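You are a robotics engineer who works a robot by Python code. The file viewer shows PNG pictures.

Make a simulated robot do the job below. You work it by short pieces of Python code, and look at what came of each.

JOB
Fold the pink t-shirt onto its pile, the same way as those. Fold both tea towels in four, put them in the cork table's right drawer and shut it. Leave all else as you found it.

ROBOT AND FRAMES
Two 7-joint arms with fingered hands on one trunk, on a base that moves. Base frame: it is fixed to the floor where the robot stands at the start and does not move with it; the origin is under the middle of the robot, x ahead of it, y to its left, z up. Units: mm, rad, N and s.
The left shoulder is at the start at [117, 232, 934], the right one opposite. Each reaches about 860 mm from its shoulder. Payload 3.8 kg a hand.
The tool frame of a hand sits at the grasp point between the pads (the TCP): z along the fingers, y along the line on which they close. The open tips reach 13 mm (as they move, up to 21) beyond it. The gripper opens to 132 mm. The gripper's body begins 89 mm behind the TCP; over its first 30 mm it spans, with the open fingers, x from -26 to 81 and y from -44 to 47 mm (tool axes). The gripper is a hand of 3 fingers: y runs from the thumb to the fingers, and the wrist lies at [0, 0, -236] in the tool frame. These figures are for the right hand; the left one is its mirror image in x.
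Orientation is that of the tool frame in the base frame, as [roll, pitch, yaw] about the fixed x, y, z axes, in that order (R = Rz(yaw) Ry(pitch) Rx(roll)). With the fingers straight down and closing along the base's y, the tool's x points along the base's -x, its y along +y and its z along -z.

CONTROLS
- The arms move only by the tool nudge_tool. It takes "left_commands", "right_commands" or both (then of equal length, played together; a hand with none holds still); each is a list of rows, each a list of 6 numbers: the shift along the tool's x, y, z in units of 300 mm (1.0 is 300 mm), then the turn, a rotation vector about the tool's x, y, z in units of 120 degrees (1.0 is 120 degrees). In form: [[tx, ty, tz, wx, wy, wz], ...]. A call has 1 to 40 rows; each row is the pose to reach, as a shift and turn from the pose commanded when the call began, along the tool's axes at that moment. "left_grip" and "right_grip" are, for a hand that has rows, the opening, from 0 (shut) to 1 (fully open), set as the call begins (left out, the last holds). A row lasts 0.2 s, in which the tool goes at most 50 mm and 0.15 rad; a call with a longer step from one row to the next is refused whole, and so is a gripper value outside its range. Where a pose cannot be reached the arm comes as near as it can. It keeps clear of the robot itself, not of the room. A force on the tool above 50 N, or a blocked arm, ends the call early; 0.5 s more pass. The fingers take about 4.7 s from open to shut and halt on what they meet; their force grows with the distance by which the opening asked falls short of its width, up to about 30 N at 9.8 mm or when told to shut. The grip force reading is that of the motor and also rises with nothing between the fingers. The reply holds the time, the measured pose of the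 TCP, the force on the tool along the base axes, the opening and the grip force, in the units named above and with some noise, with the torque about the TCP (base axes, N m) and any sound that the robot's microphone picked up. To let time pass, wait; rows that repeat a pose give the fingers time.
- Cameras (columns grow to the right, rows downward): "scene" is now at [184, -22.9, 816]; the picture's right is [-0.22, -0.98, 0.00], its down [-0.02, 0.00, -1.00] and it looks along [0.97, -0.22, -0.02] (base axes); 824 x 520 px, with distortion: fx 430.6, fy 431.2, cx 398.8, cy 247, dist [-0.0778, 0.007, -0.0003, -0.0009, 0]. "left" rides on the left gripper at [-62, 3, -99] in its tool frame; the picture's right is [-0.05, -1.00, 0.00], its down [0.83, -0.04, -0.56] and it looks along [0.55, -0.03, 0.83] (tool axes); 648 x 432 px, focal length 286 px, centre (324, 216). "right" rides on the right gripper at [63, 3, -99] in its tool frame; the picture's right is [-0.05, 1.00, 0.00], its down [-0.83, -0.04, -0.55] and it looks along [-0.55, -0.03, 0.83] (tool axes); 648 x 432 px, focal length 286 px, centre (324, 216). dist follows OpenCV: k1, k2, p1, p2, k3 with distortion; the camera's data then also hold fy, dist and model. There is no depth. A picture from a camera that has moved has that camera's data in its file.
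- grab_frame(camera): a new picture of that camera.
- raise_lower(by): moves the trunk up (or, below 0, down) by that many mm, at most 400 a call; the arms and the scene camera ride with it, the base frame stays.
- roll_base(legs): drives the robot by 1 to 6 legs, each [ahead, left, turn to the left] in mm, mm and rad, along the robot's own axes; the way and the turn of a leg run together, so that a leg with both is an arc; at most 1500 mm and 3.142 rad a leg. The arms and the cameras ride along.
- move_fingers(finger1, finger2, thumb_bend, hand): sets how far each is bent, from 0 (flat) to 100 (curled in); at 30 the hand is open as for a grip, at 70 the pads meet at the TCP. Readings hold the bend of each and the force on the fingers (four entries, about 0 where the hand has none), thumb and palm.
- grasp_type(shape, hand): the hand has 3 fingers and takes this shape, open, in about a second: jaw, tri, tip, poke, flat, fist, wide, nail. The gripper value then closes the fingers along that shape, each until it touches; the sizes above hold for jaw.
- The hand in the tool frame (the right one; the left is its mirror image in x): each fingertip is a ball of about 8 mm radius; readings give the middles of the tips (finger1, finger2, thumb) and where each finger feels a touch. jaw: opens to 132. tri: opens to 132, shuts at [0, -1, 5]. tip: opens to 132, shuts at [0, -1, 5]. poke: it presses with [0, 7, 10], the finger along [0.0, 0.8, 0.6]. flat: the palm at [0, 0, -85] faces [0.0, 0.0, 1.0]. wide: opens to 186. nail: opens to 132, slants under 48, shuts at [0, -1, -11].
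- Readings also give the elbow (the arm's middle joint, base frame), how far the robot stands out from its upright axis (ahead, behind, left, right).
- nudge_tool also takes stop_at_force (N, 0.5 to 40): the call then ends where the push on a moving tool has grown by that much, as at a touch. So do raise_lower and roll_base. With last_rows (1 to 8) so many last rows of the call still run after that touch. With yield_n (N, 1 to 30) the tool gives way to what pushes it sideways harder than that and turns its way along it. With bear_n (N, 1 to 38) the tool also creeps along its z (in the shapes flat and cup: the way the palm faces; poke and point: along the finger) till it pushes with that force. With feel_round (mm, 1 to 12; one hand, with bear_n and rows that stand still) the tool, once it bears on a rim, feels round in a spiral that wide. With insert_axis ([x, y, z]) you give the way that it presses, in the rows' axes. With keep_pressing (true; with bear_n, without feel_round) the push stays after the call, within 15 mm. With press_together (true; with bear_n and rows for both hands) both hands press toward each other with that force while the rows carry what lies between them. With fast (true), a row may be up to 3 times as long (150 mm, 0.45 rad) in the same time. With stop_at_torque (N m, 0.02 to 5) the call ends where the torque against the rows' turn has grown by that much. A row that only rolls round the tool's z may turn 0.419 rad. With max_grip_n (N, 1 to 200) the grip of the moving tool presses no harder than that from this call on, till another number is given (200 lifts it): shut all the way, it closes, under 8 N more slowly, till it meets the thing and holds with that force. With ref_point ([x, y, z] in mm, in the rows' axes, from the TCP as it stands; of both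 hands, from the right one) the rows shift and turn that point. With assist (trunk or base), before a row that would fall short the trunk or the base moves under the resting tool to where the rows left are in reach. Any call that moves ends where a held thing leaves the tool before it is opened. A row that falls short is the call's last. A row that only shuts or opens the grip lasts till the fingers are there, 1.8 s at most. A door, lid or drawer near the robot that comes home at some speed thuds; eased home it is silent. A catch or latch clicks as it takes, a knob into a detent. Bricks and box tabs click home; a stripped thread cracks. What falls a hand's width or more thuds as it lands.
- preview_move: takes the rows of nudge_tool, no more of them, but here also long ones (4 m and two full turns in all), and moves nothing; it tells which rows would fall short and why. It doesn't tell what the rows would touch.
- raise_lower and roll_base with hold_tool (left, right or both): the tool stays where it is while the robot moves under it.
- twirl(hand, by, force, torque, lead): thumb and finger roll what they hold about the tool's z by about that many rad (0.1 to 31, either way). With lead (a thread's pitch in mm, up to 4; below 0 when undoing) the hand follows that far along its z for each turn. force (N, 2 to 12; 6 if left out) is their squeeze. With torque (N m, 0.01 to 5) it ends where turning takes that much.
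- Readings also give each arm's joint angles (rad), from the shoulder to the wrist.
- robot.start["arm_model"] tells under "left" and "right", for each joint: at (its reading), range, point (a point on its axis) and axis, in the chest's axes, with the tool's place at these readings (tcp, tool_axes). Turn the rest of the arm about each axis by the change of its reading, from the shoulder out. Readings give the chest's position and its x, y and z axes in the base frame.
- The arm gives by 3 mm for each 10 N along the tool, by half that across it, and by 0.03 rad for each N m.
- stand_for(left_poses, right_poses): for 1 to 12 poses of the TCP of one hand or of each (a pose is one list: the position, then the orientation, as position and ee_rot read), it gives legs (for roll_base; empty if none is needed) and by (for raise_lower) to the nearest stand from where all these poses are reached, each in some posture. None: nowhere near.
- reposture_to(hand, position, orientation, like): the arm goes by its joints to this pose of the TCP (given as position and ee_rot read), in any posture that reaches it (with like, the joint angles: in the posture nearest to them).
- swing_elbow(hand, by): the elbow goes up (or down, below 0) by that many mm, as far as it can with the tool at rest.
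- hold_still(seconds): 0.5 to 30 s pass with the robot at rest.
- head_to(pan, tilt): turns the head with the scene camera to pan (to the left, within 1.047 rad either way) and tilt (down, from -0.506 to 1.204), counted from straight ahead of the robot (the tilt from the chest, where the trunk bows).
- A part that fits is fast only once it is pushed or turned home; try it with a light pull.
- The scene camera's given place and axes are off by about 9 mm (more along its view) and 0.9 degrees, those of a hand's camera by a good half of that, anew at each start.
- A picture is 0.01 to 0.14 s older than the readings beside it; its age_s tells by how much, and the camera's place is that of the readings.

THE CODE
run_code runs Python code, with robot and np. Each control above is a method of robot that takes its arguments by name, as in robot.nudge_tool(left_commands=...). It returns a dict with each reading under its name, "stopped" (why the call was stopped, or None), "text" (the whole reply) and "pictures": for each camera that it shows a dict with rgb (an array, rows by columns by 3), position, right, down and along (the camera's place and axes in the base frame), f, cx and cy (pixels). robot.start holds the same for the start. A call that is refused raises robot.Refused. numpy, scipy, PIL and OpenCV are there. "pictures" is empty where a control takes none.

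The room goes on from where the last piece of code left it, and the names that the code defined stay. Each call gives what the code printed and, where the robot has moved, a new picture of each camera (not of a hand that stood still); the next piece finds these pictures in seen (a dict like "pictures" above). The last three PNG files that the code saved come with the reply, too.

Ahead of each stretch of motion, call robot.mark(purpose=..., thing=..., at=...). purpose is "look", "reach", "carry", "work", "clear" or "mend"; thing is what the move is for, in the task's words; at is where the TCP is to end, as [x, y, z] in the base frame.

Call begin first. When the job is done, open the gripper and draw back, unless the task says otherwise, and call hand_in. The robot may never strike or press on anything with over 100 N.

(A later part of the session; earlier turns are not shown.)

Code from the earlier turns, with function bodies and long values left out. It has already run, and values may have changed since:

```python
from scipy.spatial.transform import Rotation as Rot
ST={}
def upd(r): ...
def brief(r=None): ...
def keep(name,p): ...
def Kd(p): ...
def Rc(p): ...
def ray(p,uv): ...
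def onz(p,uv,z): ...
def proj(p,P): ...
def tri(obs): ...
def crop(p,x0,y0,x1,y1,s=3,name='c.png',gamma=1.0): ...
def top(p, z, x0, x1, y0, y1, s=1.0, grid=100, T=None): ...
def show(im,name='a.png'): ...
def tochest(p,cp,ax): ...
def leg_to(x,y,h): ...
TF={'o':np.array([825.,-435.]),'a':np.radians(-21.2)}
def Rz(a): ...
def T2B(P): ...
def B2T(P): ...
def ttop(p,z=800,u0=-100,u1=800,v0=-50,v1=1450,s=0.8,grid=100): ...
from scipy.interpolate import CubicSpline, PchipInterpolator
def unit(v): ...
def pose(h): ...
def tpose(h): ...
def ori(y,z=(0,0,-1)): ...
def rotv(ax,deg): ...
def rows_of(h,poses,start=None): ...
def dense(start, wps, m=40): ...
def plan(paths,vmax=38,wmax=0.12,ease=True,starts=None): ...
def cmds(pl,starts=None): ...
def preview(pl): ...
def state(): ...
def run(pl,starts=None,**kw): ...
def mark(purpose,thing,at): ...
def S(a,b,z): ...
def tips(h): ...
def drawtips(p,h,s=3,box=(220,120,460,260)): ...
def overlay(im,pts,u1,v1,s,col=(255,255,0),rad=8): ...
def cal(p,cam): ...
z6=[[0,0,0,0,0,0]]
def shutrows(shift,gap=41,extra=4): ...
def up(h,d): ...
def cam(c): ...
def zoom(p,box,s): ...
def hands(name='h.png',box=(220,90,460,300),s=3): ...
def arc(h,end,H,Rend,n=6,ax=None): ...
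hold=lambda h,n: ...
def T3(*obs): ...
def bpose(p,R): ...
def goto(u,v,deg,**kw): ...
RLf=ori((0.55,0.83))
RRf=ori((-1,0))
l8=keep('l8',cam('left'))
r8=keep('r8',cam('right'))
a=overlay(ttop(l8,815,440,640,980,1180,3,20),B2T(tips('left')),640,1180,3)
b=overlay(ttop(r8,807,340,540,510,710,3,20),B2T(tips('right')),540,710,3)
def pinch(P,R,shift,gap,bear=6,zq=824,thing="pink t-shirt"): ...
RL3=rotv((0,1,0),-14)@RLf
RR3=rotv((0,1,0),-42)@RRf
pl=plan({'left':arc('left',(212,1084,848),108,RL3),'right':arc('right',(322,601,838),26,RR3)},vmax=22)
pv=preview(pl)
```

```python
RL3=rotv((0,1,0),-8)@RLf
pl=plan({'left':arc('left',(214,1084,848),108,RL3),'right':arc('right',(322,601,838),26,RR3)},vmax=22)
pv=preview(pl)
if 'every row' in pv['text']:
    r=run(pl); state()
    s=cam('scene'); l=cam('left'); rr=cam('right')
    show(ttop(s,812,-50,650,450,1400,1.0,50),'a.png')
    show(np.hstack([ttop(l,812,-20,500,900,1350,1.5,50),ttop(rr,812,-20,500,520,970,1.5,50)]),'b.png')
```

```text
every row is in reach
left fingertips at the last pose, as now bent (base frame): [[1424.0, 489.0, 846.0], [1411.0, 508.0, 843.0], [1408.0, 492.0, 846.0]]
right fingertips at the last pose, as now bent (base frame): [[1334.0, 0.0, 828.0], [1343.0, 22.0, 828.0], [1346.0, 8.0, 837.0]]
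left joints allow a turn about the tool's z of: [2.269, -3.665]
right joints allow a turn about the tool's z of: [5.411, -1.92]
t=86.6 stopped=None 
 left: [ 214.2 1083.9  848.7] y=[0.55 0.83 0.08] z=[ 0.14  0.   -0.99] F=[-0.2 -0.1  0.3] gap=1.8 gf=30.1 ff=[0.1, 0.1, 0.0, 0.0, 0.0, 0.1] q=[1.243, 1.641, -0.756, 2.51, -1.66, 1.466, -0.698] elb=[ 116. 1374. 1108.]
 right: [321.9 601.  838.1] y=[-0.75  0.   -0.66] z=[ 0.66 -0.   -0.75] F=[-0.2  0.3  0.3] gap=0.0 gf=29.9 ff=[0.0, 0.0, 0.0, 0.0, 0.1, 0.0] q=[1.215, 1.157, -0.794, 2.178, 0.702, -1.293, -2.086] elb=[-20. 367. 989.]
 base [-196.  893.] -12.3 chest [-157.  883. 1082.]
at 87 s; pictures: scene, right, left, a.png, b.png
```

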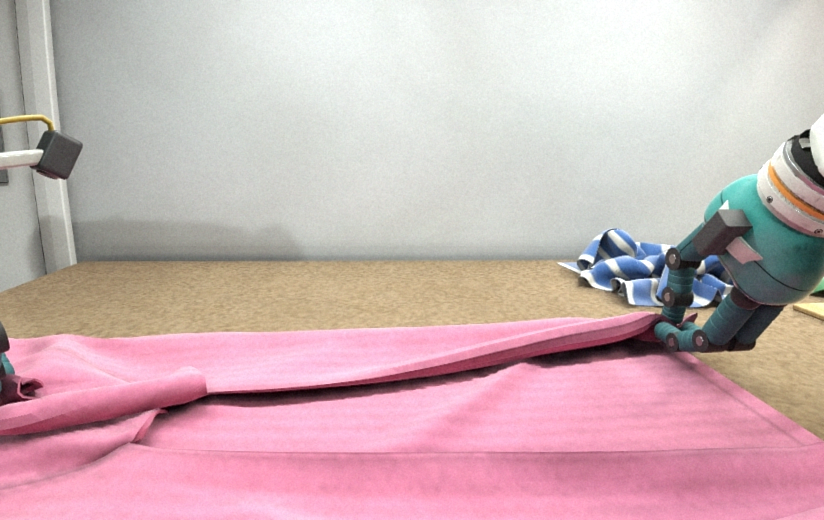

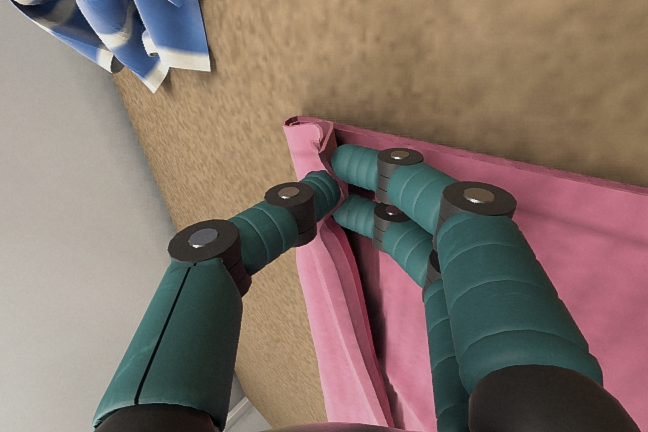

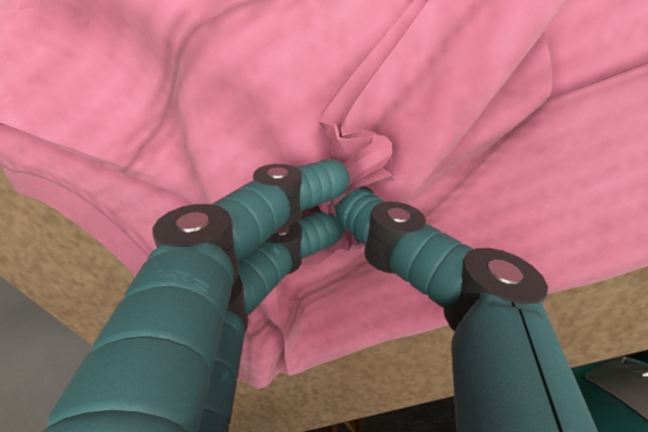

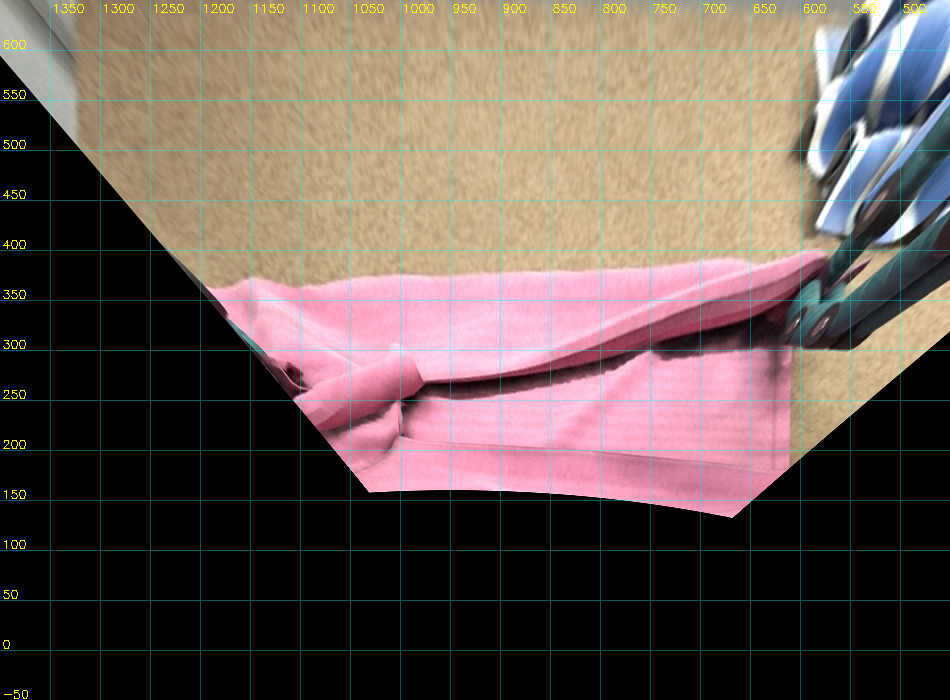

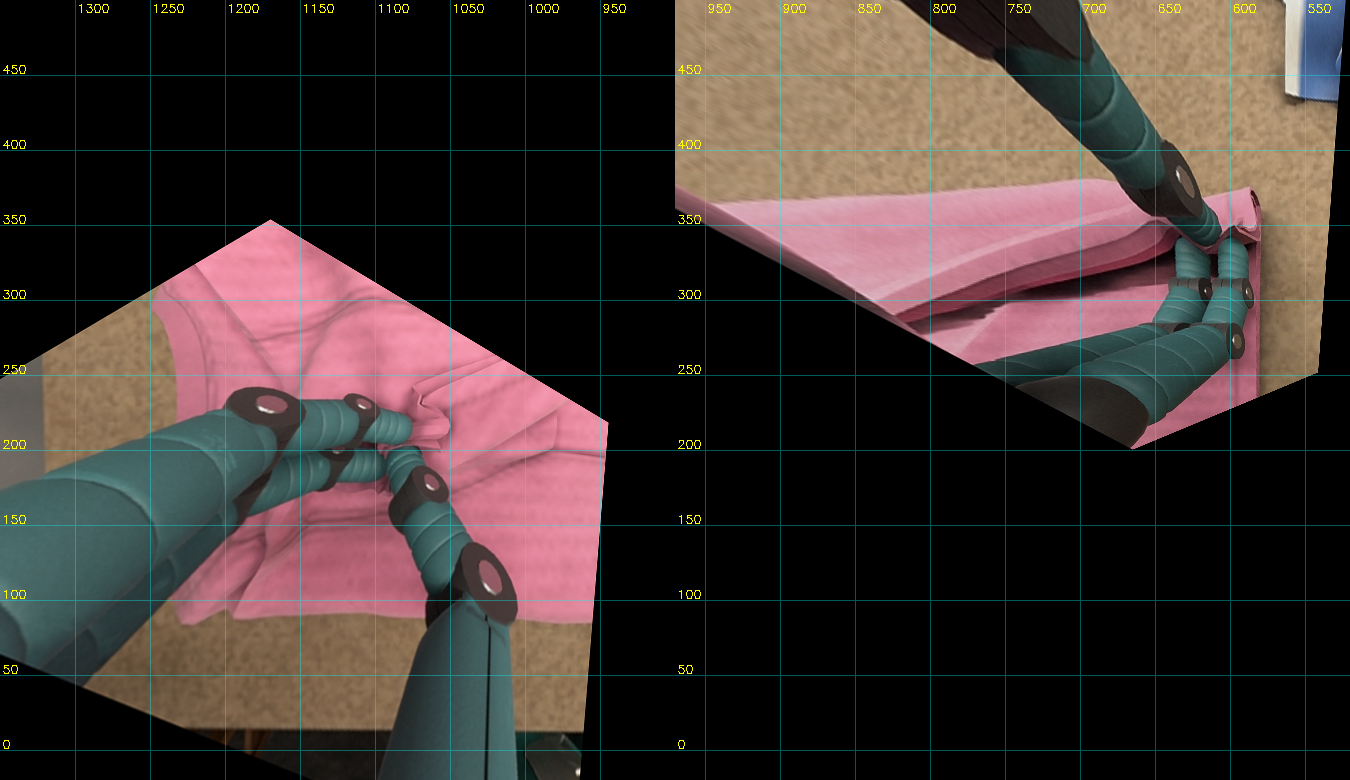

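```python
mark("clear","pink t-shirt",[230,1100,930])
pLn,_=tpose('left'); pRn,_=tpose('right')
pl=plan({'left':[(pLn+[-12,0,2],RLf),(pLn+[-20,4,30],rotv((0,1,0),4)@RLf),(np.array([215,1110,925.]),RLf)],
         'right':[(pRn+[-14,0,6],RR3),(pRn+[-40,0,36],rotv((0,1,0),-28)@RRf),(np.array([260,620,925.]),RRf)]},vmax=22,wmax=0.1)
pl={h:hold(h,4)+v for h,v in pl.items()}
pv=preview(pl)
if 'every row' in pv['text']:
    r=run(pl,left_grip=0.25,right_grip=0.25)
    r=upd(robot.raise_lower(by=100)); r=upd(robot.head_to(pan=0.25,tilt=0.8)); state()
    s=cam('scene'); l=cam('left'); rr=cam('right')
    show(ttop(s,812,-50,650,450,1400,1.0,50),'a.png')
    show(np.hstack([ttop(l,812,-20,500,900,1350,1.5,50),ttop(rr,812,-20,500,520,970,1.5,50)]),'b.png')
```

```text
every row is in reach
left fingertips at the last pose, as now bent (base frame): [[1434.0, 513.0, 921.0], [1420.0, 533.0, 921.0], [1418.0, 516.0, 923.0]]
right fingertips at the last pose, as now bent (base frame): [[1278.0, 42.0, 920.0], [1287.0, 65.0, 920.0], [1293.0, 49.0, 921.0]]
left joints allow a turn about the tool's z of: [2.094, -3.84]
right joints allow a turn about the tool's z of: [5.236, -0.698]
t=95.1 stopped=None 
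 left: [ 215.  1110.2 1023.6] y=[ 0.56  0.83 -0.  ] z=[ 0. -0. -1.] F=[-0.1  0.2  0.1] gap=32.9 gf=0.1 ff=[0.1, 0.1, 0.0, 0.1, 0.0, 0.1] q=[1.011, 1.396, -0.574, 2.15, -1.442, 1.792, -0.956] elb=[  83. 1370. 1190.]
 right: [ 259.7  620.7 1023.3] y=[-1.  0. -0.] z=[ 0.   -0.01 -1.  ] F=[-0.1 -0.   0.1] gap=33.1 gf=0.0 ff=[0.0, 0.1, 0.1, 0.0, 0.0, 0.1] q=[1.401, 0.829, -0.855, 1.541, 1.457, -1.876, -2.398] elb=[  29.  451. 1174.]
 base [-196.  893.] -12.3 chest [-213.  896. 1183.]
at 95 s; pictures: scene, right, left, a.png, b.png
```

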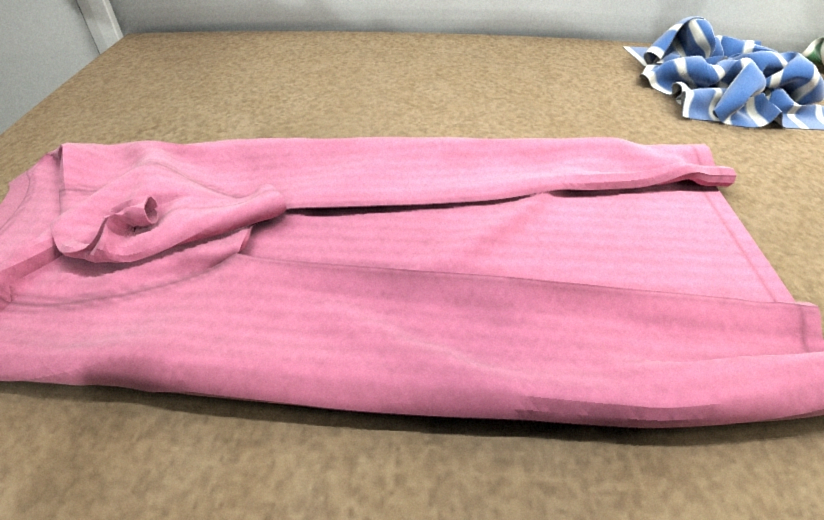

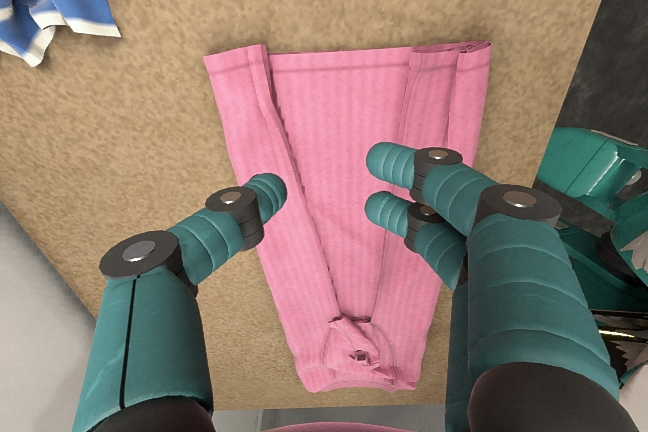

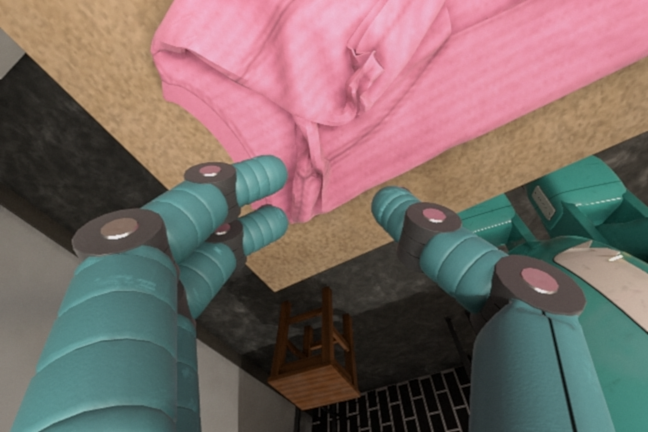

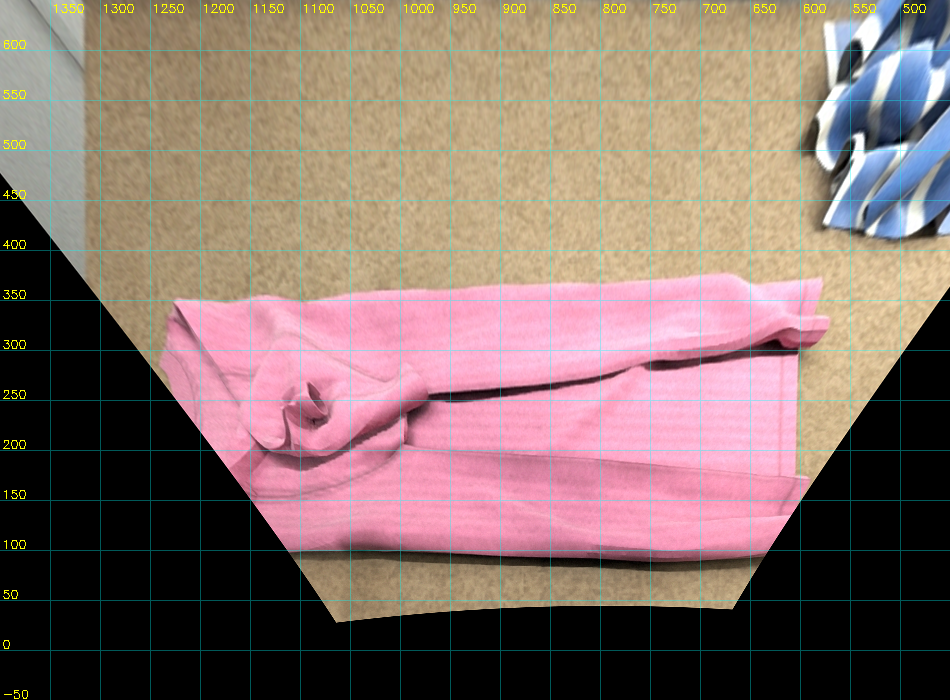

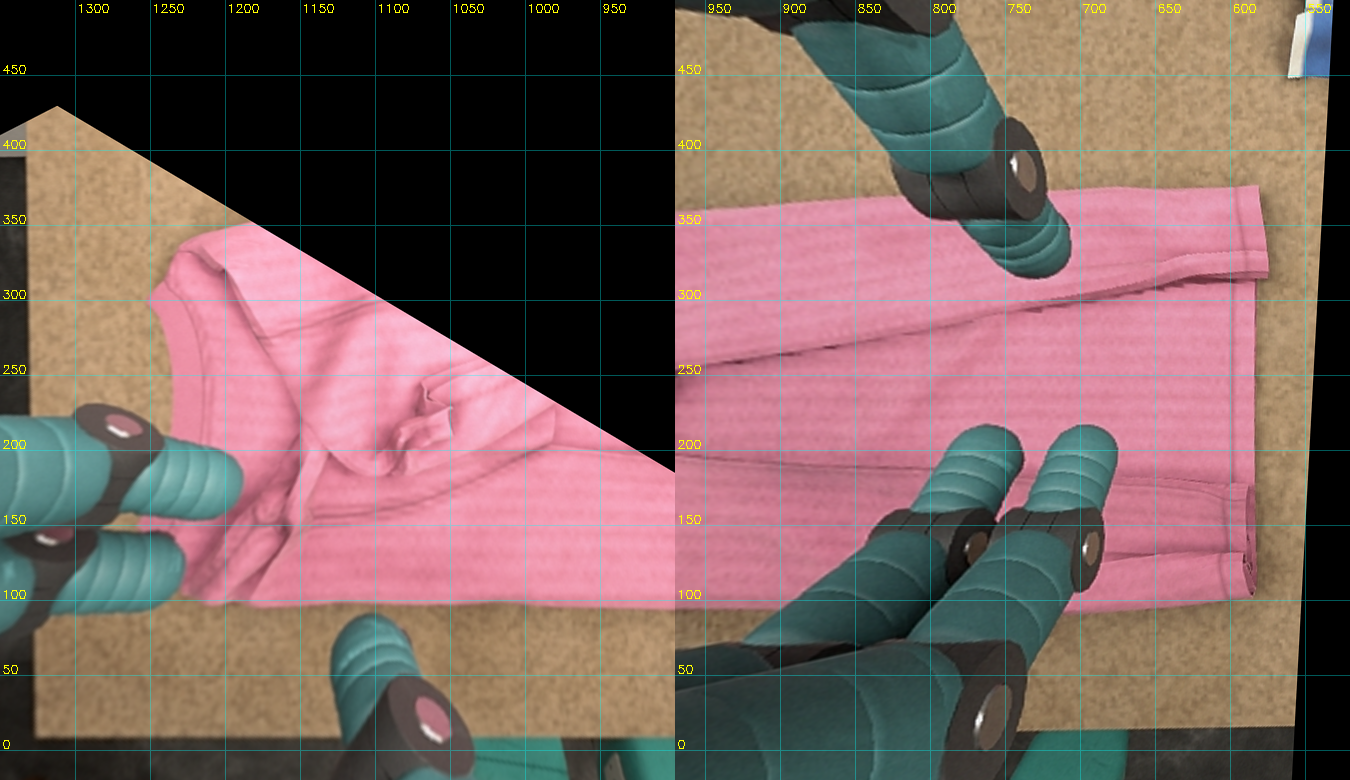

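```python
l9=keep('l9',l)
print('stool feet',B2T(onz(l9,[(283,302),(326,287),(352,345)],0)).round(), 'seat',B2T(onz(l9,[(268,382),(357,400),(305,422)],450)).round())
# own arm model
AM=robot.start['arm_model']
def fk(h,q):
    m=AM[h]; R=np.eye(3); t=np.zeros(3); pts=[]
    for i in range(7):
        a=unit(m['axis'][i]); p=np.array(m['point'][i]); pts.append(R@p+t)
        Ri=Rot.from_rotvec(a*(q[i]-m['at'][i])).as_matrix(); t=R@(p-Ri@p)+t; R=R@Ri
    return R@np.array(m['tcp'])+t, R@np.array(m['tool_axes']).T, np.array(pts)
CH={0:(-17.5,1183.5,6.9),-100:(40,1082,26.1),-261:(71,922,37.3)}
def chest(u,v,deg,dz=0):
    k=sorted(CH); f=lambda j:PchipInterpolator(k,[CH[i][j] for i in k])(dz)
    Rb=Rz(np.radians(deg)); return np.array([u,v,0])+Rb@np.array([f(0),0,f(1)]), Rb@rotv((0,1,0),float(f(2)))
from scipy.optimize import least_squares
def ik(h,p,R,stand,q0):
    c,Rch=chest(*stand); pc=Rch.T@(np.array(p)-c); Rt=Rch.T@R; lo,hi=np.array(AM[h]['range']).T
    def res(q):
        P,Q,_=fk(h,q); return np.r_[P-pc,200*Rot.from_matrix(Rt.T@Q).as_rotvec(),1.0*(q-q0)]
    s=least_squares(res,np.clip(q0,lo+.02,hi-.02),bounds=(lo+.01,hi-.01)); P,Q,pts=fk(h,s.x)
    return s.x,np.linalg.norm(P-pc),pts@Rch.T+c
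def fake(pl,stand):
    # express poses planned for another stand relative to the present stand
    x,y,a=ST['robot x, y, heading']; b=B2T([x,y,0]); Rn=Rz(a-TF['a'])@Rz(np.radians(stand[2])).T
    return {h:[(b+Rn@(np.array(p)-[stand[0],stand[1],0]),Rn@R) for p,R in v] for h,v in pl.items()}
Rv=ori((0,1)); Rt=rotv((1,0,0),45)@Rv; print(Rt[:,2])
for st,st2 in [((-215,1370,-25),(-215,700,-25)),((-205,1370,-30),(-205,760,-30)),((-200,1340,-25),(-200,650,-25))]:
    A=fake({'left':[((322,1228,900),Rv),((322,1228,817),Rv),((322,1190,1040),rotv((1,0,0),15)@Rv)],'right':[((120,1228,900),Rv),((120,1228,817),Rv),((120,1190,1040),rotv((1,0,0),15)@Rv)]},st)
    B=fake({'left':[((322,600,840),Rt),((322,590,900),Rv),((335,600,817),Rv)],'right':[((120,600,840),Rt),((120,590,900),Rv),((125,600,817),Rv)]},st2)
    pl={h:A[h]+B[h] for h in A}; print(st,st2); r=robot.preview_move(**cmds(pl)); print(r['text'].split('left fingertips')[0])
```

```text
stool feet [[ -771.  1979.     0.]
 [ -790.  1697.     0.]
 [-1362.  1831.     0.]] seat [[ -770.  1996.   450.]
 [-1133.  1724.   450.]
 [-1212.  2079.   450.]]
[ 0.          0.70710678 -0.70710678]
(-215, 1370, -25) (-215, 700, -25)
left hand would fall short: row 4, 5 (row 4: the arm is stretched; short by 97.0 mm and 0.227 rad; another posture of the arm reaches the last pose; with assist the robot looks for a place from which the rows are in reach)

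(-205, 1370, -30) (-205, 760, -30)
left hand would fall short: row 4, 5 (row 4: the arm is stretched; short by 91.0 mm and 0.244 rad; another posture of the arm reaches the last pose; with assist the robot looks for a place from which the rows are in reach)

(-200, 1340, -25) (-200, 650, -25)
every row is in reach
at 95 s; pictures: scene
```

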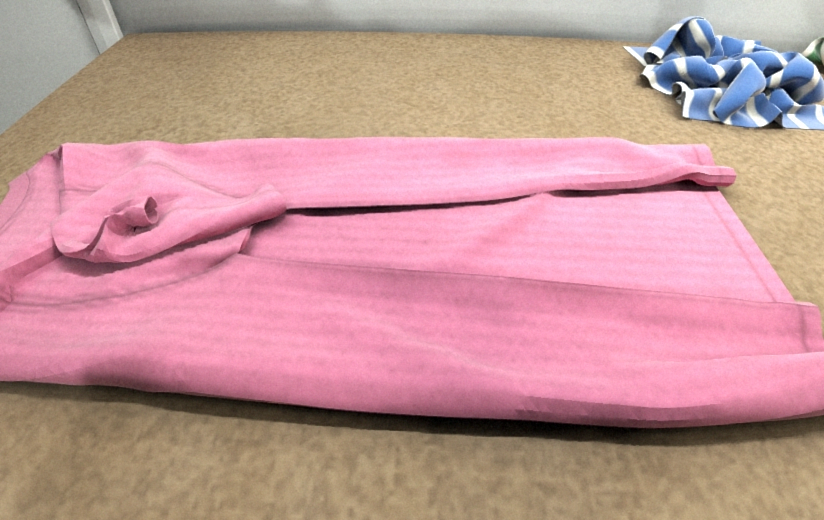

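```python
mark("reach","pink t-shirt",[322,1230,817])
r=goto(-208,1340,-25); print(r['stopped'])
upd(robot.head_to(pan=0.1,tilt=0.8))
pl=plan({'left':[(np.array([322,1235,885.]),Rv)],'right':[(np.array([140,1120,940.]),ori((-0.3,1))),(np.array([120,1235,885.]),Rv)]} if False else
        {'left':[(np.array([330,1330,950.]),ori((0.35,1))),(np.array([322,1232,880.]),Rv)],'right':[(np.array([135,1090,955.]),ori((-0.6,1))),(np.array([120,1232,880.]),Rv)]},vmax=32,wmax=0.11)
state(); pv=preview(pl)
if 'every row' in pv['text']:
    r=run(pl,left_grip=0.33,right_grip=0.33); state()
    s=cam('scene'); l=cam('left'); rr=cam('right')
    a=overlay(ttop(l,812,60,400,1130,1350,2.5,20),np.r_[B2T(tips('left')),B2T(tips('right'))],400,1350,2.5)
    b=overlay(ttop(rr,812,60,400,1130,1350,2.5,20),np.r_[B2T(tips('left')),B2T(tips('right'))],400,1350,2.5)
    show(np.hstack([a,b]),'a.png')
```

```text
leg [-1.5451e+02  4.2061e+02 -2.2000e-01]
stopped in leg 1: the robot was blocked (the scanner: something stands in the base's way); the commanded pose is now the measured one
t=103.0 stopped=None 
 left: [ 217.3 1291.5 1024.4] y=[0.65 0.76 0.  ] z=[ 0.  0. -1.] F=[-0.2 -0.1  0.1] gap=32.9 gf=0.0 ff=[0.0, 0.1, 0.0, 0.0, 0.0, 0.0] q=[1.014, 1.396, -0.574, 2.15, -1.44, 1.796, -0.955] elb=[ 117. 1564. 1190.]
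 right: [ 205.2  800.4 1024. ] y=[-0.99  0.12 -0.01] z=[ 0.   -0.01 -1.  ] F=[0.2 0.3 0. ] gap=33.1 gf=0.0 ff=[0.0, 0.0, 0.0, 0.0, 0.0, 0.0] q=[1.403, 0.829, -0.855, 1.543, 1.457, -1.876, -2.398] elb=[ -43.  658. 1174.]
 base [-216. 1121.] -19.0 chest [-233. 1128. 1183.]
every row is in reach
left fingertips at the last pose, as now bent (base frame): [[1591.0, 616.0, 874.0], [1568.0, 625.0, 875.0], [1561.0, 573.0, 876.0]]
right fingertips at the last pose, as now bent (base frame): [[1380.0, 698.0, 875.0], [1402.0, 689.0, 876.0], [1373.0, 646.0, 877.0]]
left joints allow a turn about the tool's z of: [2.443, -3.665]
right joints allow a turn about the tool's z of: [3.316, -2.793]
stops so far: 1
t=107.3 stopped=None 
 left: [ 321.9 1232.4  880.4] y=[0. 1. 0.] z=[ 0.  0. -1.] F=[-0.3  0.1  0.2] gap=42.8 gf=0.0 ff=[0.0, 0.1, 0.0, 0.0, 0.0, 0.1] q=[1.03, 1.035, -0.864, 1.672, -1.815, 1.618, -0.473] elb=[ 161. 1484. 1111.]
 right: [ 120.2 1231.6  880.4] y=[ 0.  1. -0.] z=[-0. -0. -1.] F=[-0.3  0.2  0.5] gap=42.8 gf=0.1 ff=[0.0, 0.1, 0.0, 0.0, 0.1, 0.0] q=[1.559, -0.115, -1.281, 1.332, 1.319, -1.578, -0.171] elb=[  41.  944. 1122.]
 base [-216. 1121.] -19.0 chest [-233. 1128. 1184.]
at 107 s; pictures: scene, right, left, a.png
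```

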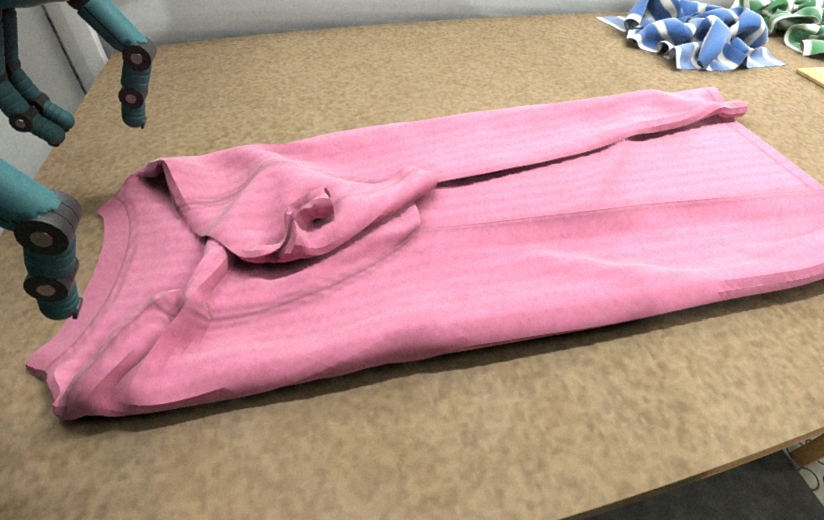

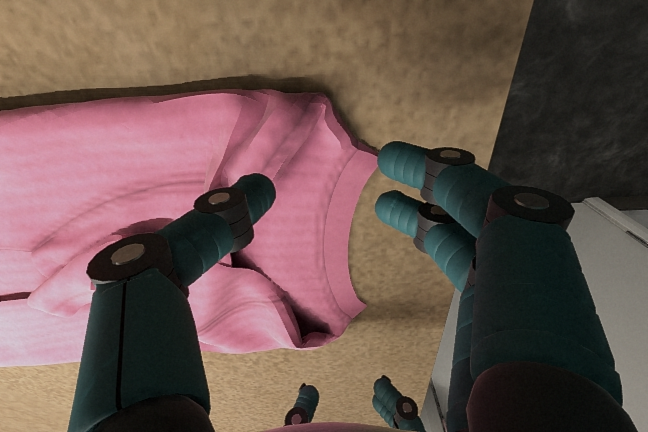

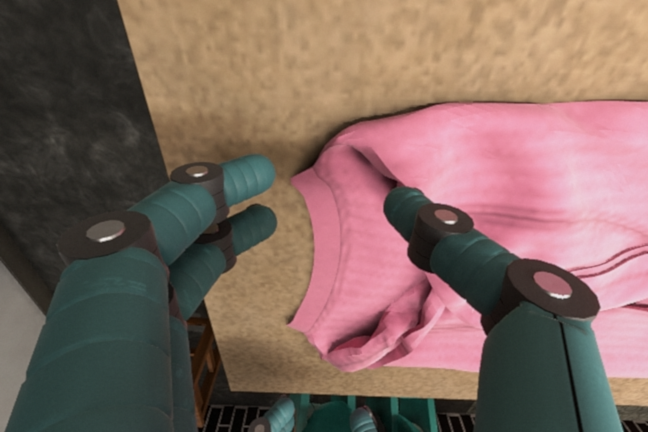

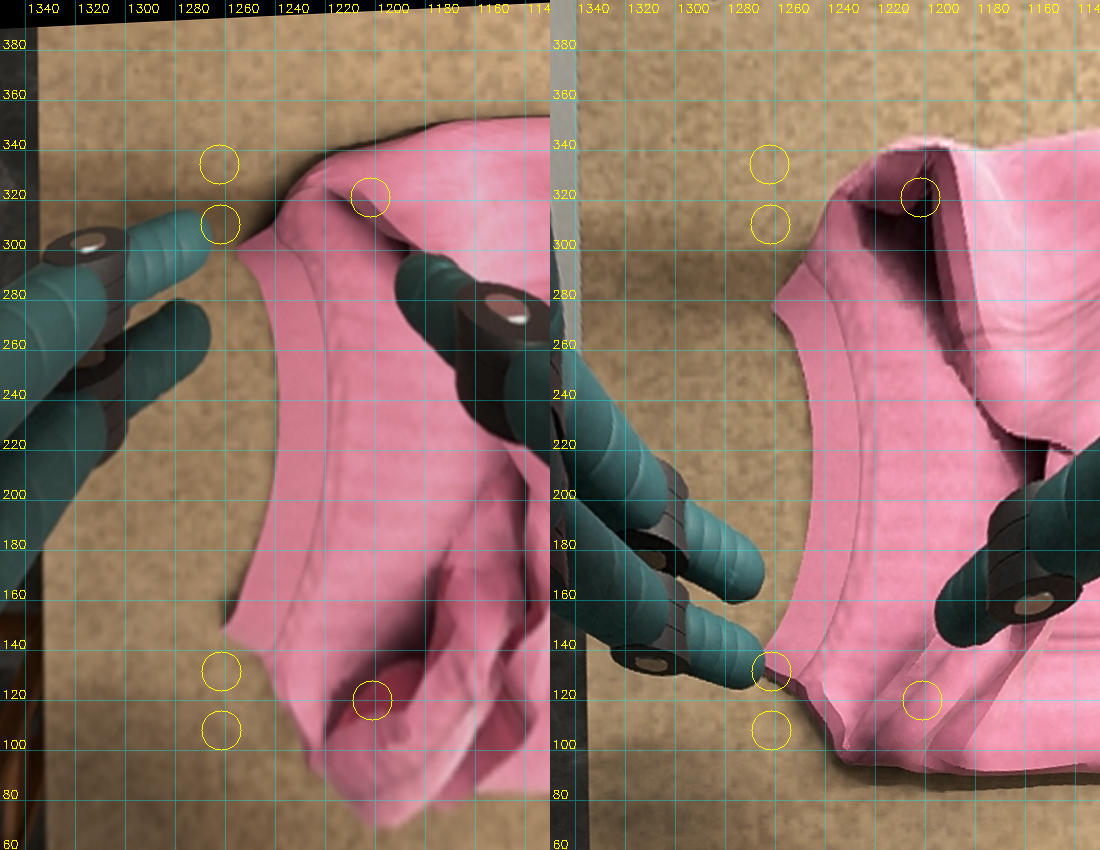

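```python
pinch({'left':(324,1229),'right':(115,1237)},{'left':Rv,'right':Rv},{'left':-15,'right':-15},43,zq=826)
mark("work","pink t-shirt",[322,600,840])
pl=plan({'left':[up('left',(2,-4,36))],'right':[up('right',(-2,-4,36))]},vmax=12)
r=run(pl); state(); hands()
```

```text
left joints allow a turn about the tool's z of: [2.443, -3.84]
right joints allow a turn about the tool's z of: [3.316, -2.793]
stops so far: 1
t=110.2 stopped=None 
 left: [ 324.3 1227.7  820.7] y=[-0.    1.   -0.01] z=[ 0.   -0.01 -1.  ] F=[-0.   0.1  5.5] gap=43.0 gf=0.0 ff=[0.0, 0.0, 0.0, 0.1, 0.0, 0.1] q=[0.963, 0.97, -0.915, 1.592, -1.895, 1.506, -0.501] elb=[ 156. 1476. 1083.]
 right: [ 114.3 1237.5  816.8] y=[-0.  1. -0.] z=[ 0. -0. -1.] F=[ 1.1 -0.1  3.4] gap=43.0 gf=0.0 ff=[0.0, 0.0, 0.0, 0.1, 0.0, 0.0] q=[1.459, -0.169, -1.381, 1.25, 1.243, -1.482, -0.199] elb=[  29.  953. 1089.]
 base [-216. 1121.] -19.0 chest [-233. 1128. 1184.]
t=113.0 stopped=None 
 left: [ 323.7 1213.4  819.2] y=[-0.  1. -0.] z=[ 0. -0. -1.] F=[-0.8  0.5  2.3] gap=0.9 gf=30.1 ff=[0.0, 0.1, 0.0, 0.1, 0.1, 0.0] q=[0.988, 0.934, -0.929, 1.573, -1.906, 1.518, -0.482] elb=[ 161. 1463. 1080.]
 right: [ 114.7 1223.   816.4] y=[-0.  1.  0.] z=[-0.  0. -1.] F=[0.5 0.8 1.8] gap=4.1 gf=29.8 ff=[0.1, 0.0, 0.0, 0.0, 0.1, 0.1] q=[1.447, -0.12, -1.384, 1.307, 1.237, -1.485, -0.19] elb=[  32.  937. 1087.]
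 base [-216. 1120.] -19.0 chest [-233. 1128. 1183.]
[[[-12.3, -7.4, 0.8], [12.1, -6.7, 0.4], [-0.8, -6.6, -1.3]], [[12.7, -0.9, 4.3], [-12.0, -0.9, 4.1], [0.1, -14.7, 2.1]]]
left joints allow a turn about the tool's z of: [2.443, -3.665]
right joints allow a turn about the tool's z of: [3.491, -2.793]
stops so far: 1
t=115.0 stopped=None 
 left: [ 326.  1209.3  854.2] y=[-0.  1. -0.] z=[ 0. -0. -1.] F=[-0.9 -0.   0.1] gap=0.0 gf=29.8 ff=[0.1, 0.0, 0.0, 0.0, 0.0, 0.0] q=[1.037, 0.955, -0.904, 1.6, -1.861, 1.58, -0.463] elb=[ 167. 1463. 1096.]
 right: [ 113.3 1218.8  851.2] y=[0. 1. 0.] z=[ 0.  0. -1.] F=[ 0.8 -0.  -0.1] gap=3.7 gf=29.9 ff=[0.0, 0.0, 0.1, 0.0, 0.0, 0.1] q=[1.489, -0.086, -1.326, 1.381, 1.272, -1.548, -0.159] elb=[  38.  930. 1103.]
 base [-216. 1121.] -19.0 chest [-233. 1128. 1184.]
at 115 s; pictures: scene, right, left, h.png
```

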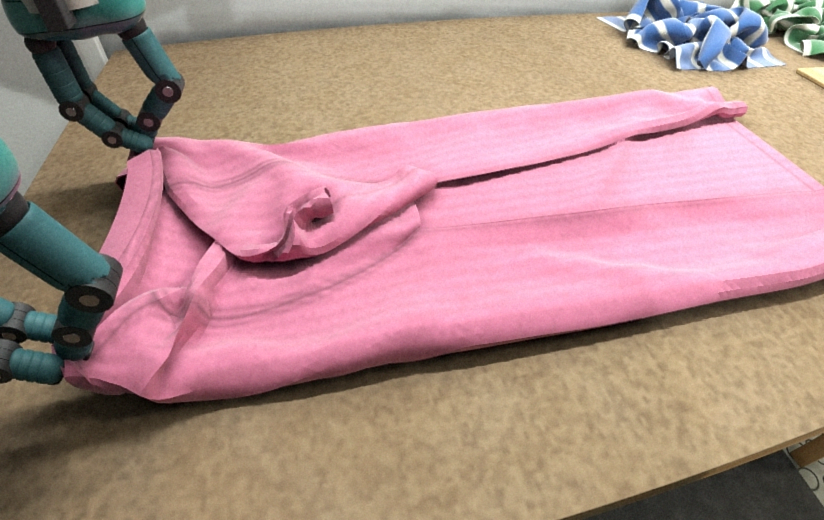

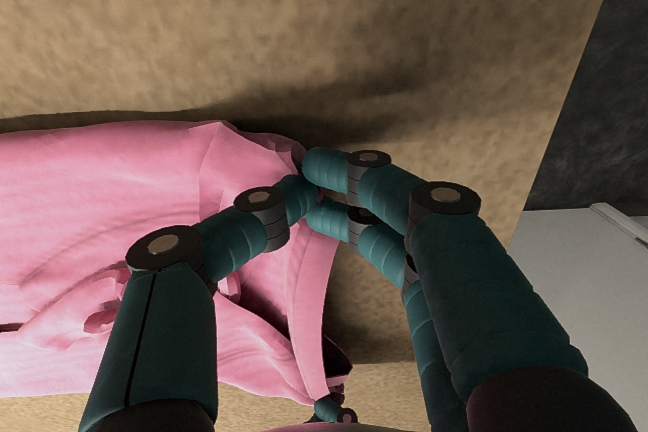

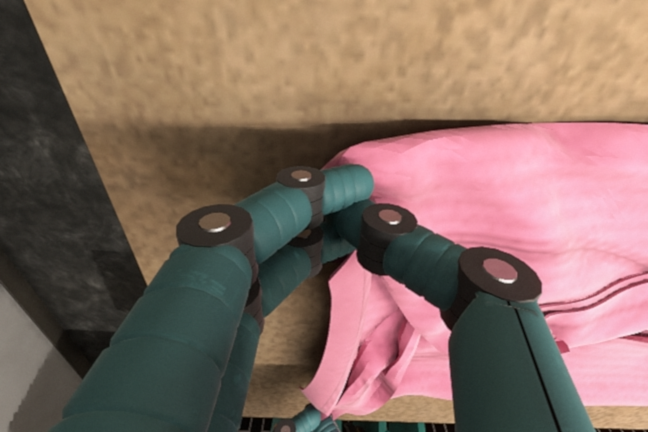

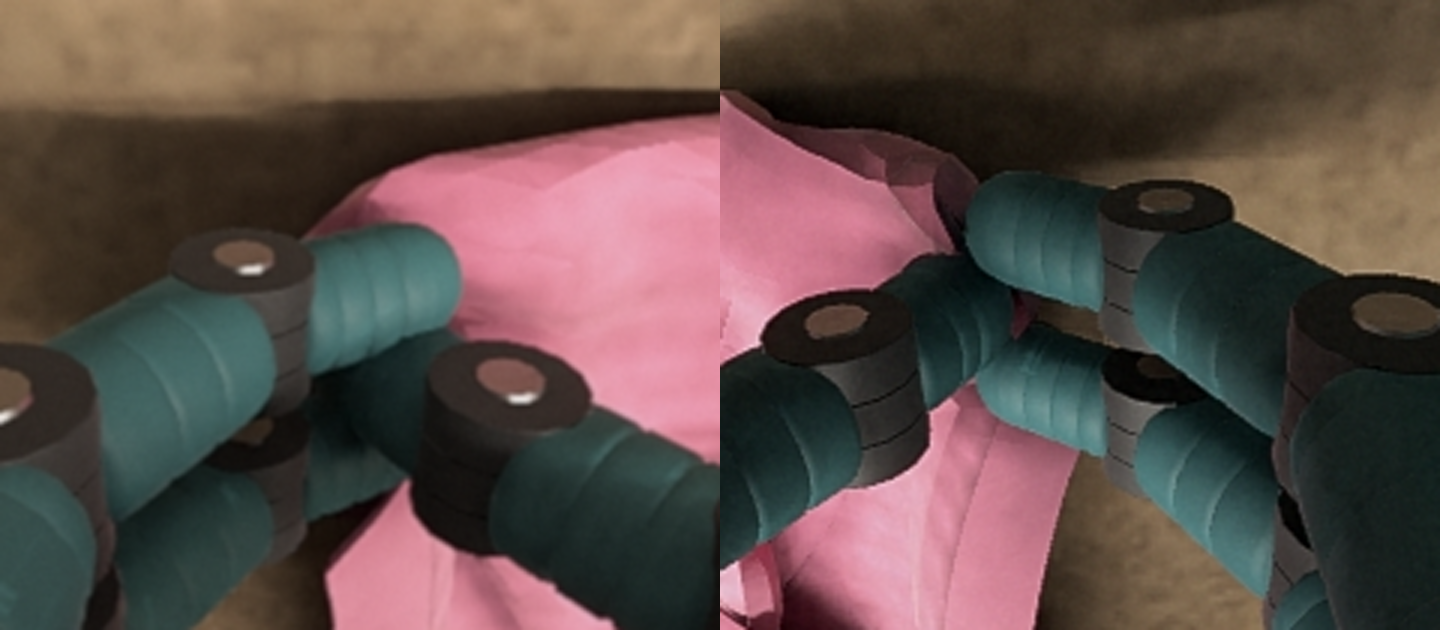

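```python
R15=rotv((1,0,0),18)@Rv; Rt=rotv((1,0,0),48)@Rv
ph1={'left':[(np.array([326,1190,930.]),rotv((1,0,0),8)@Rv),(np.array([326,1140,992.]),R15)],'right':[(np.array([114,1200,928.]),rotv((1,0,0),8)@Rv),(np.array([114,1150,992.]),R15)]}
p1=plan(ph1,vmax=25); preview(p1)
for st2 in [(-205,640,-19),(-205,610,-19)]:
    B=fake({'left':[((335,612,840),Rt),((335,590,900),Rv),((345,605,817),Rv)],'right':[((123,602,840),Rt),((123,590,900),Rv),((125,605,817),Rv)]},st2)
    pl={h:ph1[h]+B[h] for h in B}; print(st2); r=robot.preview_move(**cmds(pl)); print(r['text'].split('left fingertips')[0])
```

```text
every row is in reach
left fingertips at the last pose, as now bent (base frame): [[1550.0, 499.0, 988.0], [1527.0, 508.0, 988.0], [1539.0, 505.0, 990.0]]
right fingertips at the last pose, as now bent (base frame): [[1335.0, 600.0, 988.0], [1357.0, 591.0, 989.0], [1342.0, 585.0, 986.0]]
(-205, 640, -19)
left hand would fall short: row 3 (row 3: the arm is stretched; short by 18.0 mm and 0.052 rad; another posture of the arm reaches the last pose; with assist the robot looks for a place from which the rows are in reach)

(-205, 610, -19)
every row is in reach
at 115 s; pictures: scene
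```

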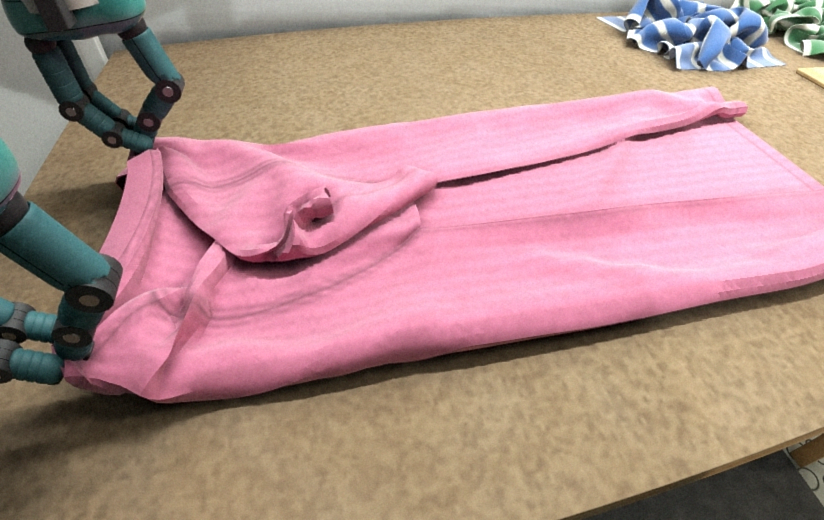

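```python
ph1={'left':[(np.array([326,1196,905.]),rotv((1,0,0),8)@Rv),(np.array([326,1166,955.]),R15)],'right':[(np.array([114,1206,903.]),rotv((1,0,0),8)@Rv),(np.array([114,1176,955.]),R15)]}
r=run(plan(ph1,vmax=25))
s=cam('scene'); show(s['rgb'],'a.png')
if not r['stopped']:
    r=goto(-207,612,-19); print(r['stopped']); state()
```

```text
left joints allow a turn about the tool's z of: [2.618, -3.316]
right joints allow a turn about the tool's z of: [3.316, -2.793]
stops so far: 1
leg [ 173.96 -477.89    0.  ]
None
t=122.7 stopped=None 
 left: [332.7 646.8 954.5] y=[0.   0.95 0.31] z=[-0.    0.31 -0.95] F=[-0.8  0.6  0.2] gap=0.0 gf=30.1 ff=[0.0, 0.0, 0.0, 0.0, 0.0, 0.0] q=[1.497, 0.81, -1.237, 1.436, -1.689, 1.843, -0.326] elb=[ 214.  848. 1188.]
 right: [120.4 656.6 954.5] y=[-0.    0.95  0.31] z=[ 0.    0.31 -0.95] F=[0.8 0.1 0. ] gap=3.5 gf=29.8 ff=[0.1, 0.0, 0.0, 0.0, 0.1, 0.1] q=[1.428, 0.237, -1.073, 1.772, 1.381, -1.511, -0.166] elb=[  42.  303. 1112.]
 base [-213.  603.] -18.9 chest [-226.  609. 1183.]
at 123 s; pictures: scene, right, left, a.png
```

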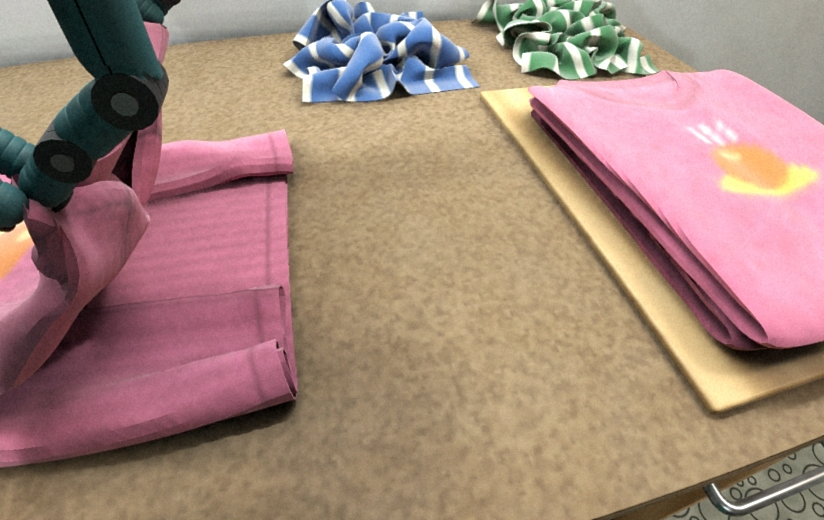

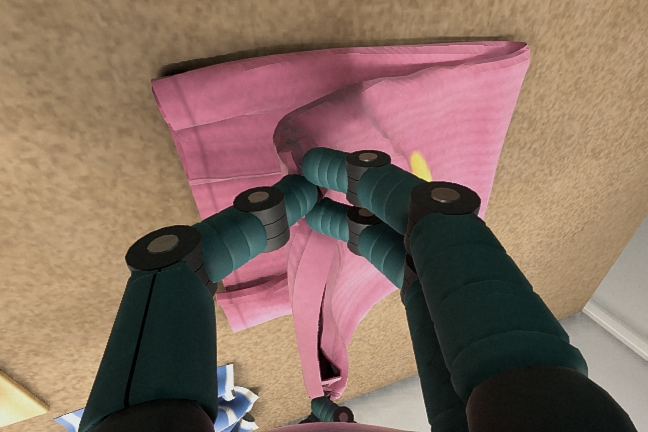

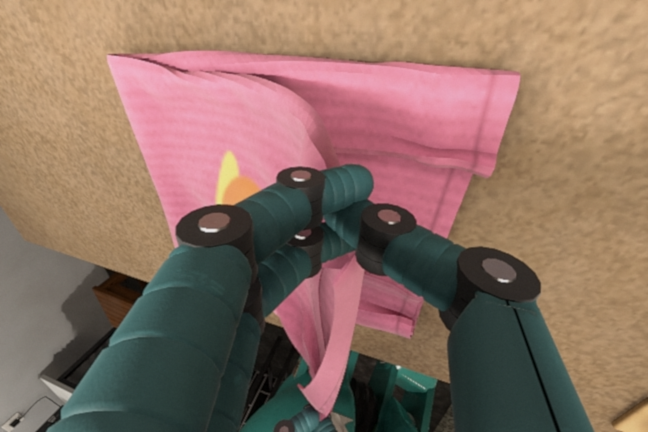

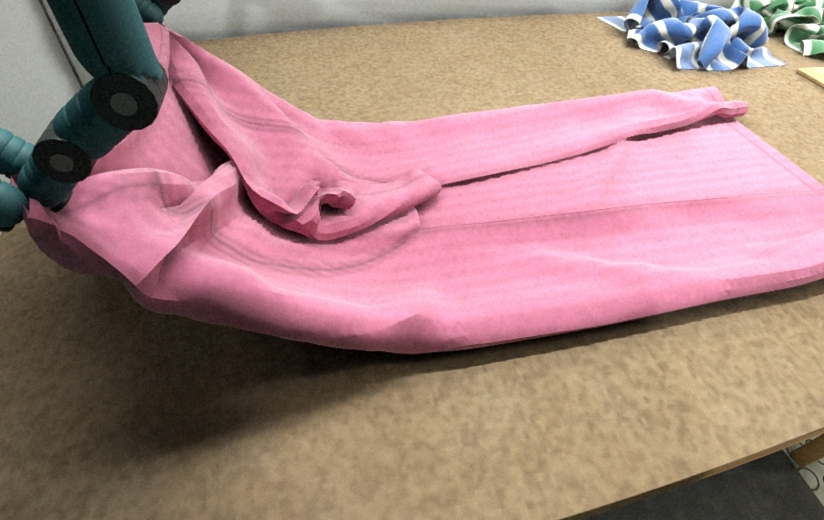

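```python
s=cam('scene'); l=cam('left'); rr=cam('right')
show(np.hstack([ttop(l,810,20,450,520,1000,1.4,50),ttop(rr,810,20,450,520,1000,1.4,50)]),'a.png')
print('hem far',T3((l,(520,73)),(rr,(233,332)),(s,(286,131))),'hem near',T3((l,(413,337)),(rr,(153,82)),(s,(296,400))))
print('fold far',B2T(onz(l,(108,56),812)),'fold near',B2T(onz(rr,(528,43),812)))
keep('s8',s); show(ttop(s,838,-20,480,0,500,1.6,50),'b.png')
```

```text
hem far (array([374.3, 568.2, 811.8]), [6.1, 3.1, 3.0]) hem near (array([ 89.9, 576.5, 817.4]), [7.6, 5.4, 2.4])
fold far [359.6295821 918.7281677 812.       ] fold near [ 88.95974642 906.1359141  812.        ]
at 123 s; pictures: a.png, b.png
```

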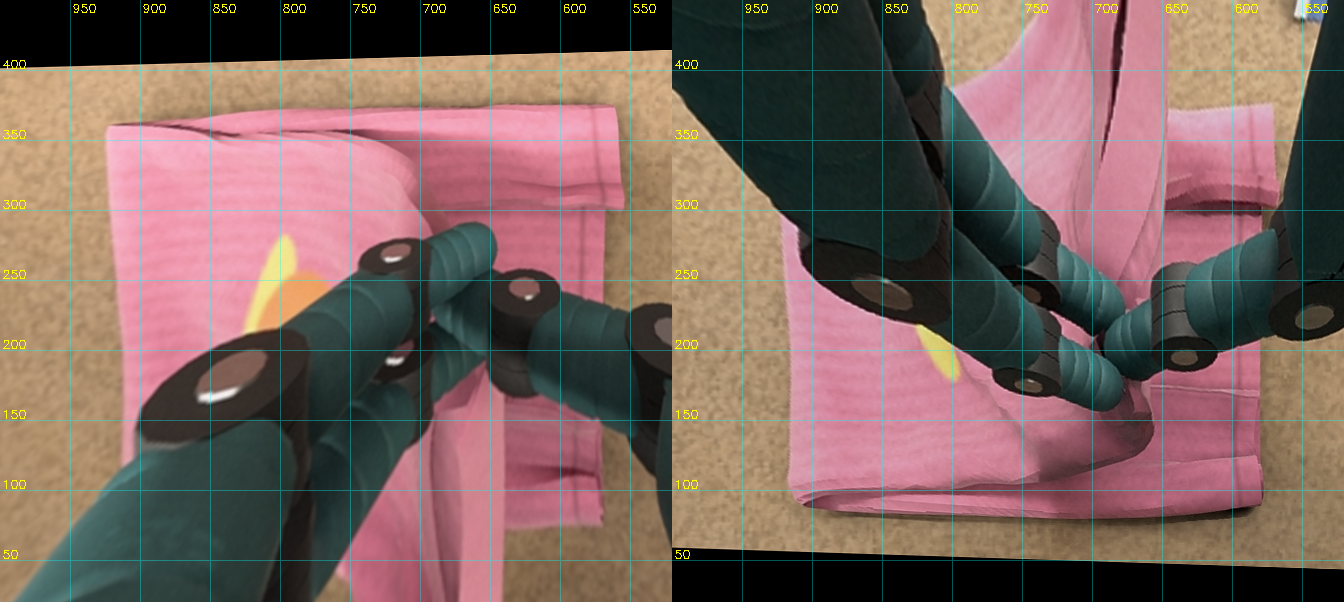

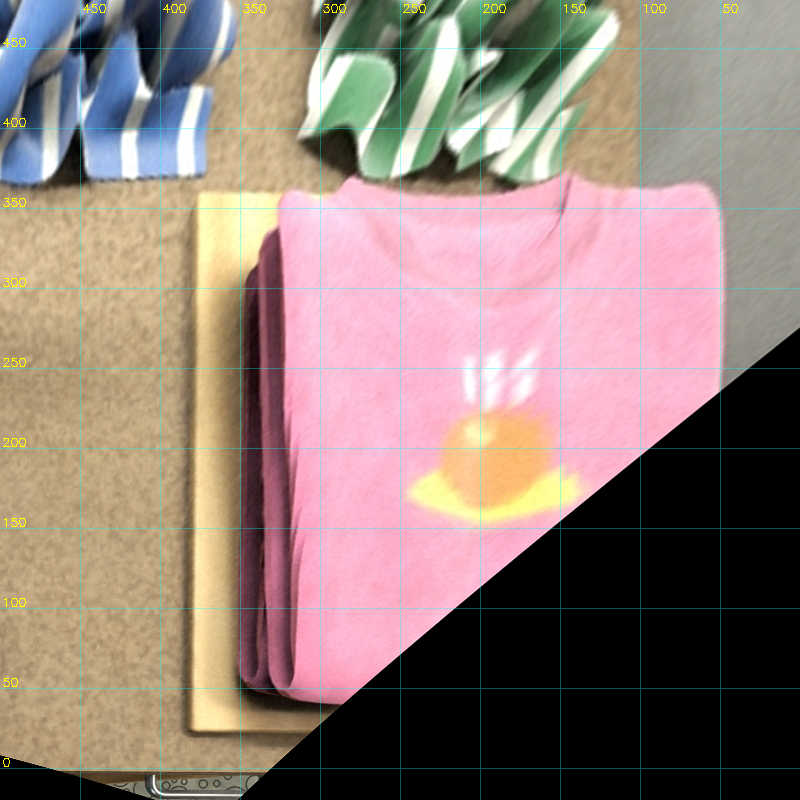

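```python
Rt=rotv((1,0,0),46)@Rv
pl=plan({'left':[(np.array([335,612,905.]),rotv((1,0,0),34)@Rv),(np.array([337,594,846.]),Rt)],'right':[(np.array([123,622,905.]),rotv((1,0,0),34)@Rv),(np.array([125,604,846.]),Rt)]},vmax=18)
pv=preview(pl)
if 'every row' in pv['text']:
    r=run(pl); upd(robot.head_to(pan=0.75,tilt=0.8)); state()
    s=cam('scene'); l=cam('left'); rr=cam('right')
    show(ttop(s,822,20,450,500,1000,2,50),'a.png')
```

```text
every row is in reach
left fingertips at the last pose, as now bent (base frame): [[1363.0, -12.0, 840.0], [1341.0, -4.0, 839.0], [1352.0, -7.0, 842.0]]
right fingertips at the last pose, as now bent (base frame): [[1149.0, 89.0, 842.0], [1171.0, 79.0, 843.0], [1157.0, 76.0, 836.0]]
left joints allow a turn about the tool's z of: [0.0, 0.0]
right joints allow a turn about the tool's z of: [4.014, -2.269]
stops so far: 1
t=126.7 stopped=None 
 left: [335.8 594.9 847. ] y=[0.   0.7  0.72] z=[ 0.01  0.72 -0.7 ] F=[-0.6  0.4  0.6] gap=0.0 gf=29.9 ff=[0.0, 0.0, 0.1, 0.0, 0.0, 0.0] q=[1.487, -0.023, -1.536, 0.206, -1.97, 1.861, -0.73] elb=[ 123.  617. 1101.]
 right: [125.2 604.7 845.7] y=[-0.    0.7   0.72] z=[-0.    0.72 -0.7 ] F=[ 0.6 -0.4  0.2] gap=3.5 gf=30.2 ff=[0.0, 0.0, 0.0, 0.0, 0.0, 0.0] q=[0.904, 0.48, -1.011, 1.775, 1.429, -1.072, -0.742] elb=[-70. 210. 988.]
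 base [-213.  603.] -18.9 chest [-226.  610. 1184.]
at 127 s; pictures: scene, right, left, a.png
```

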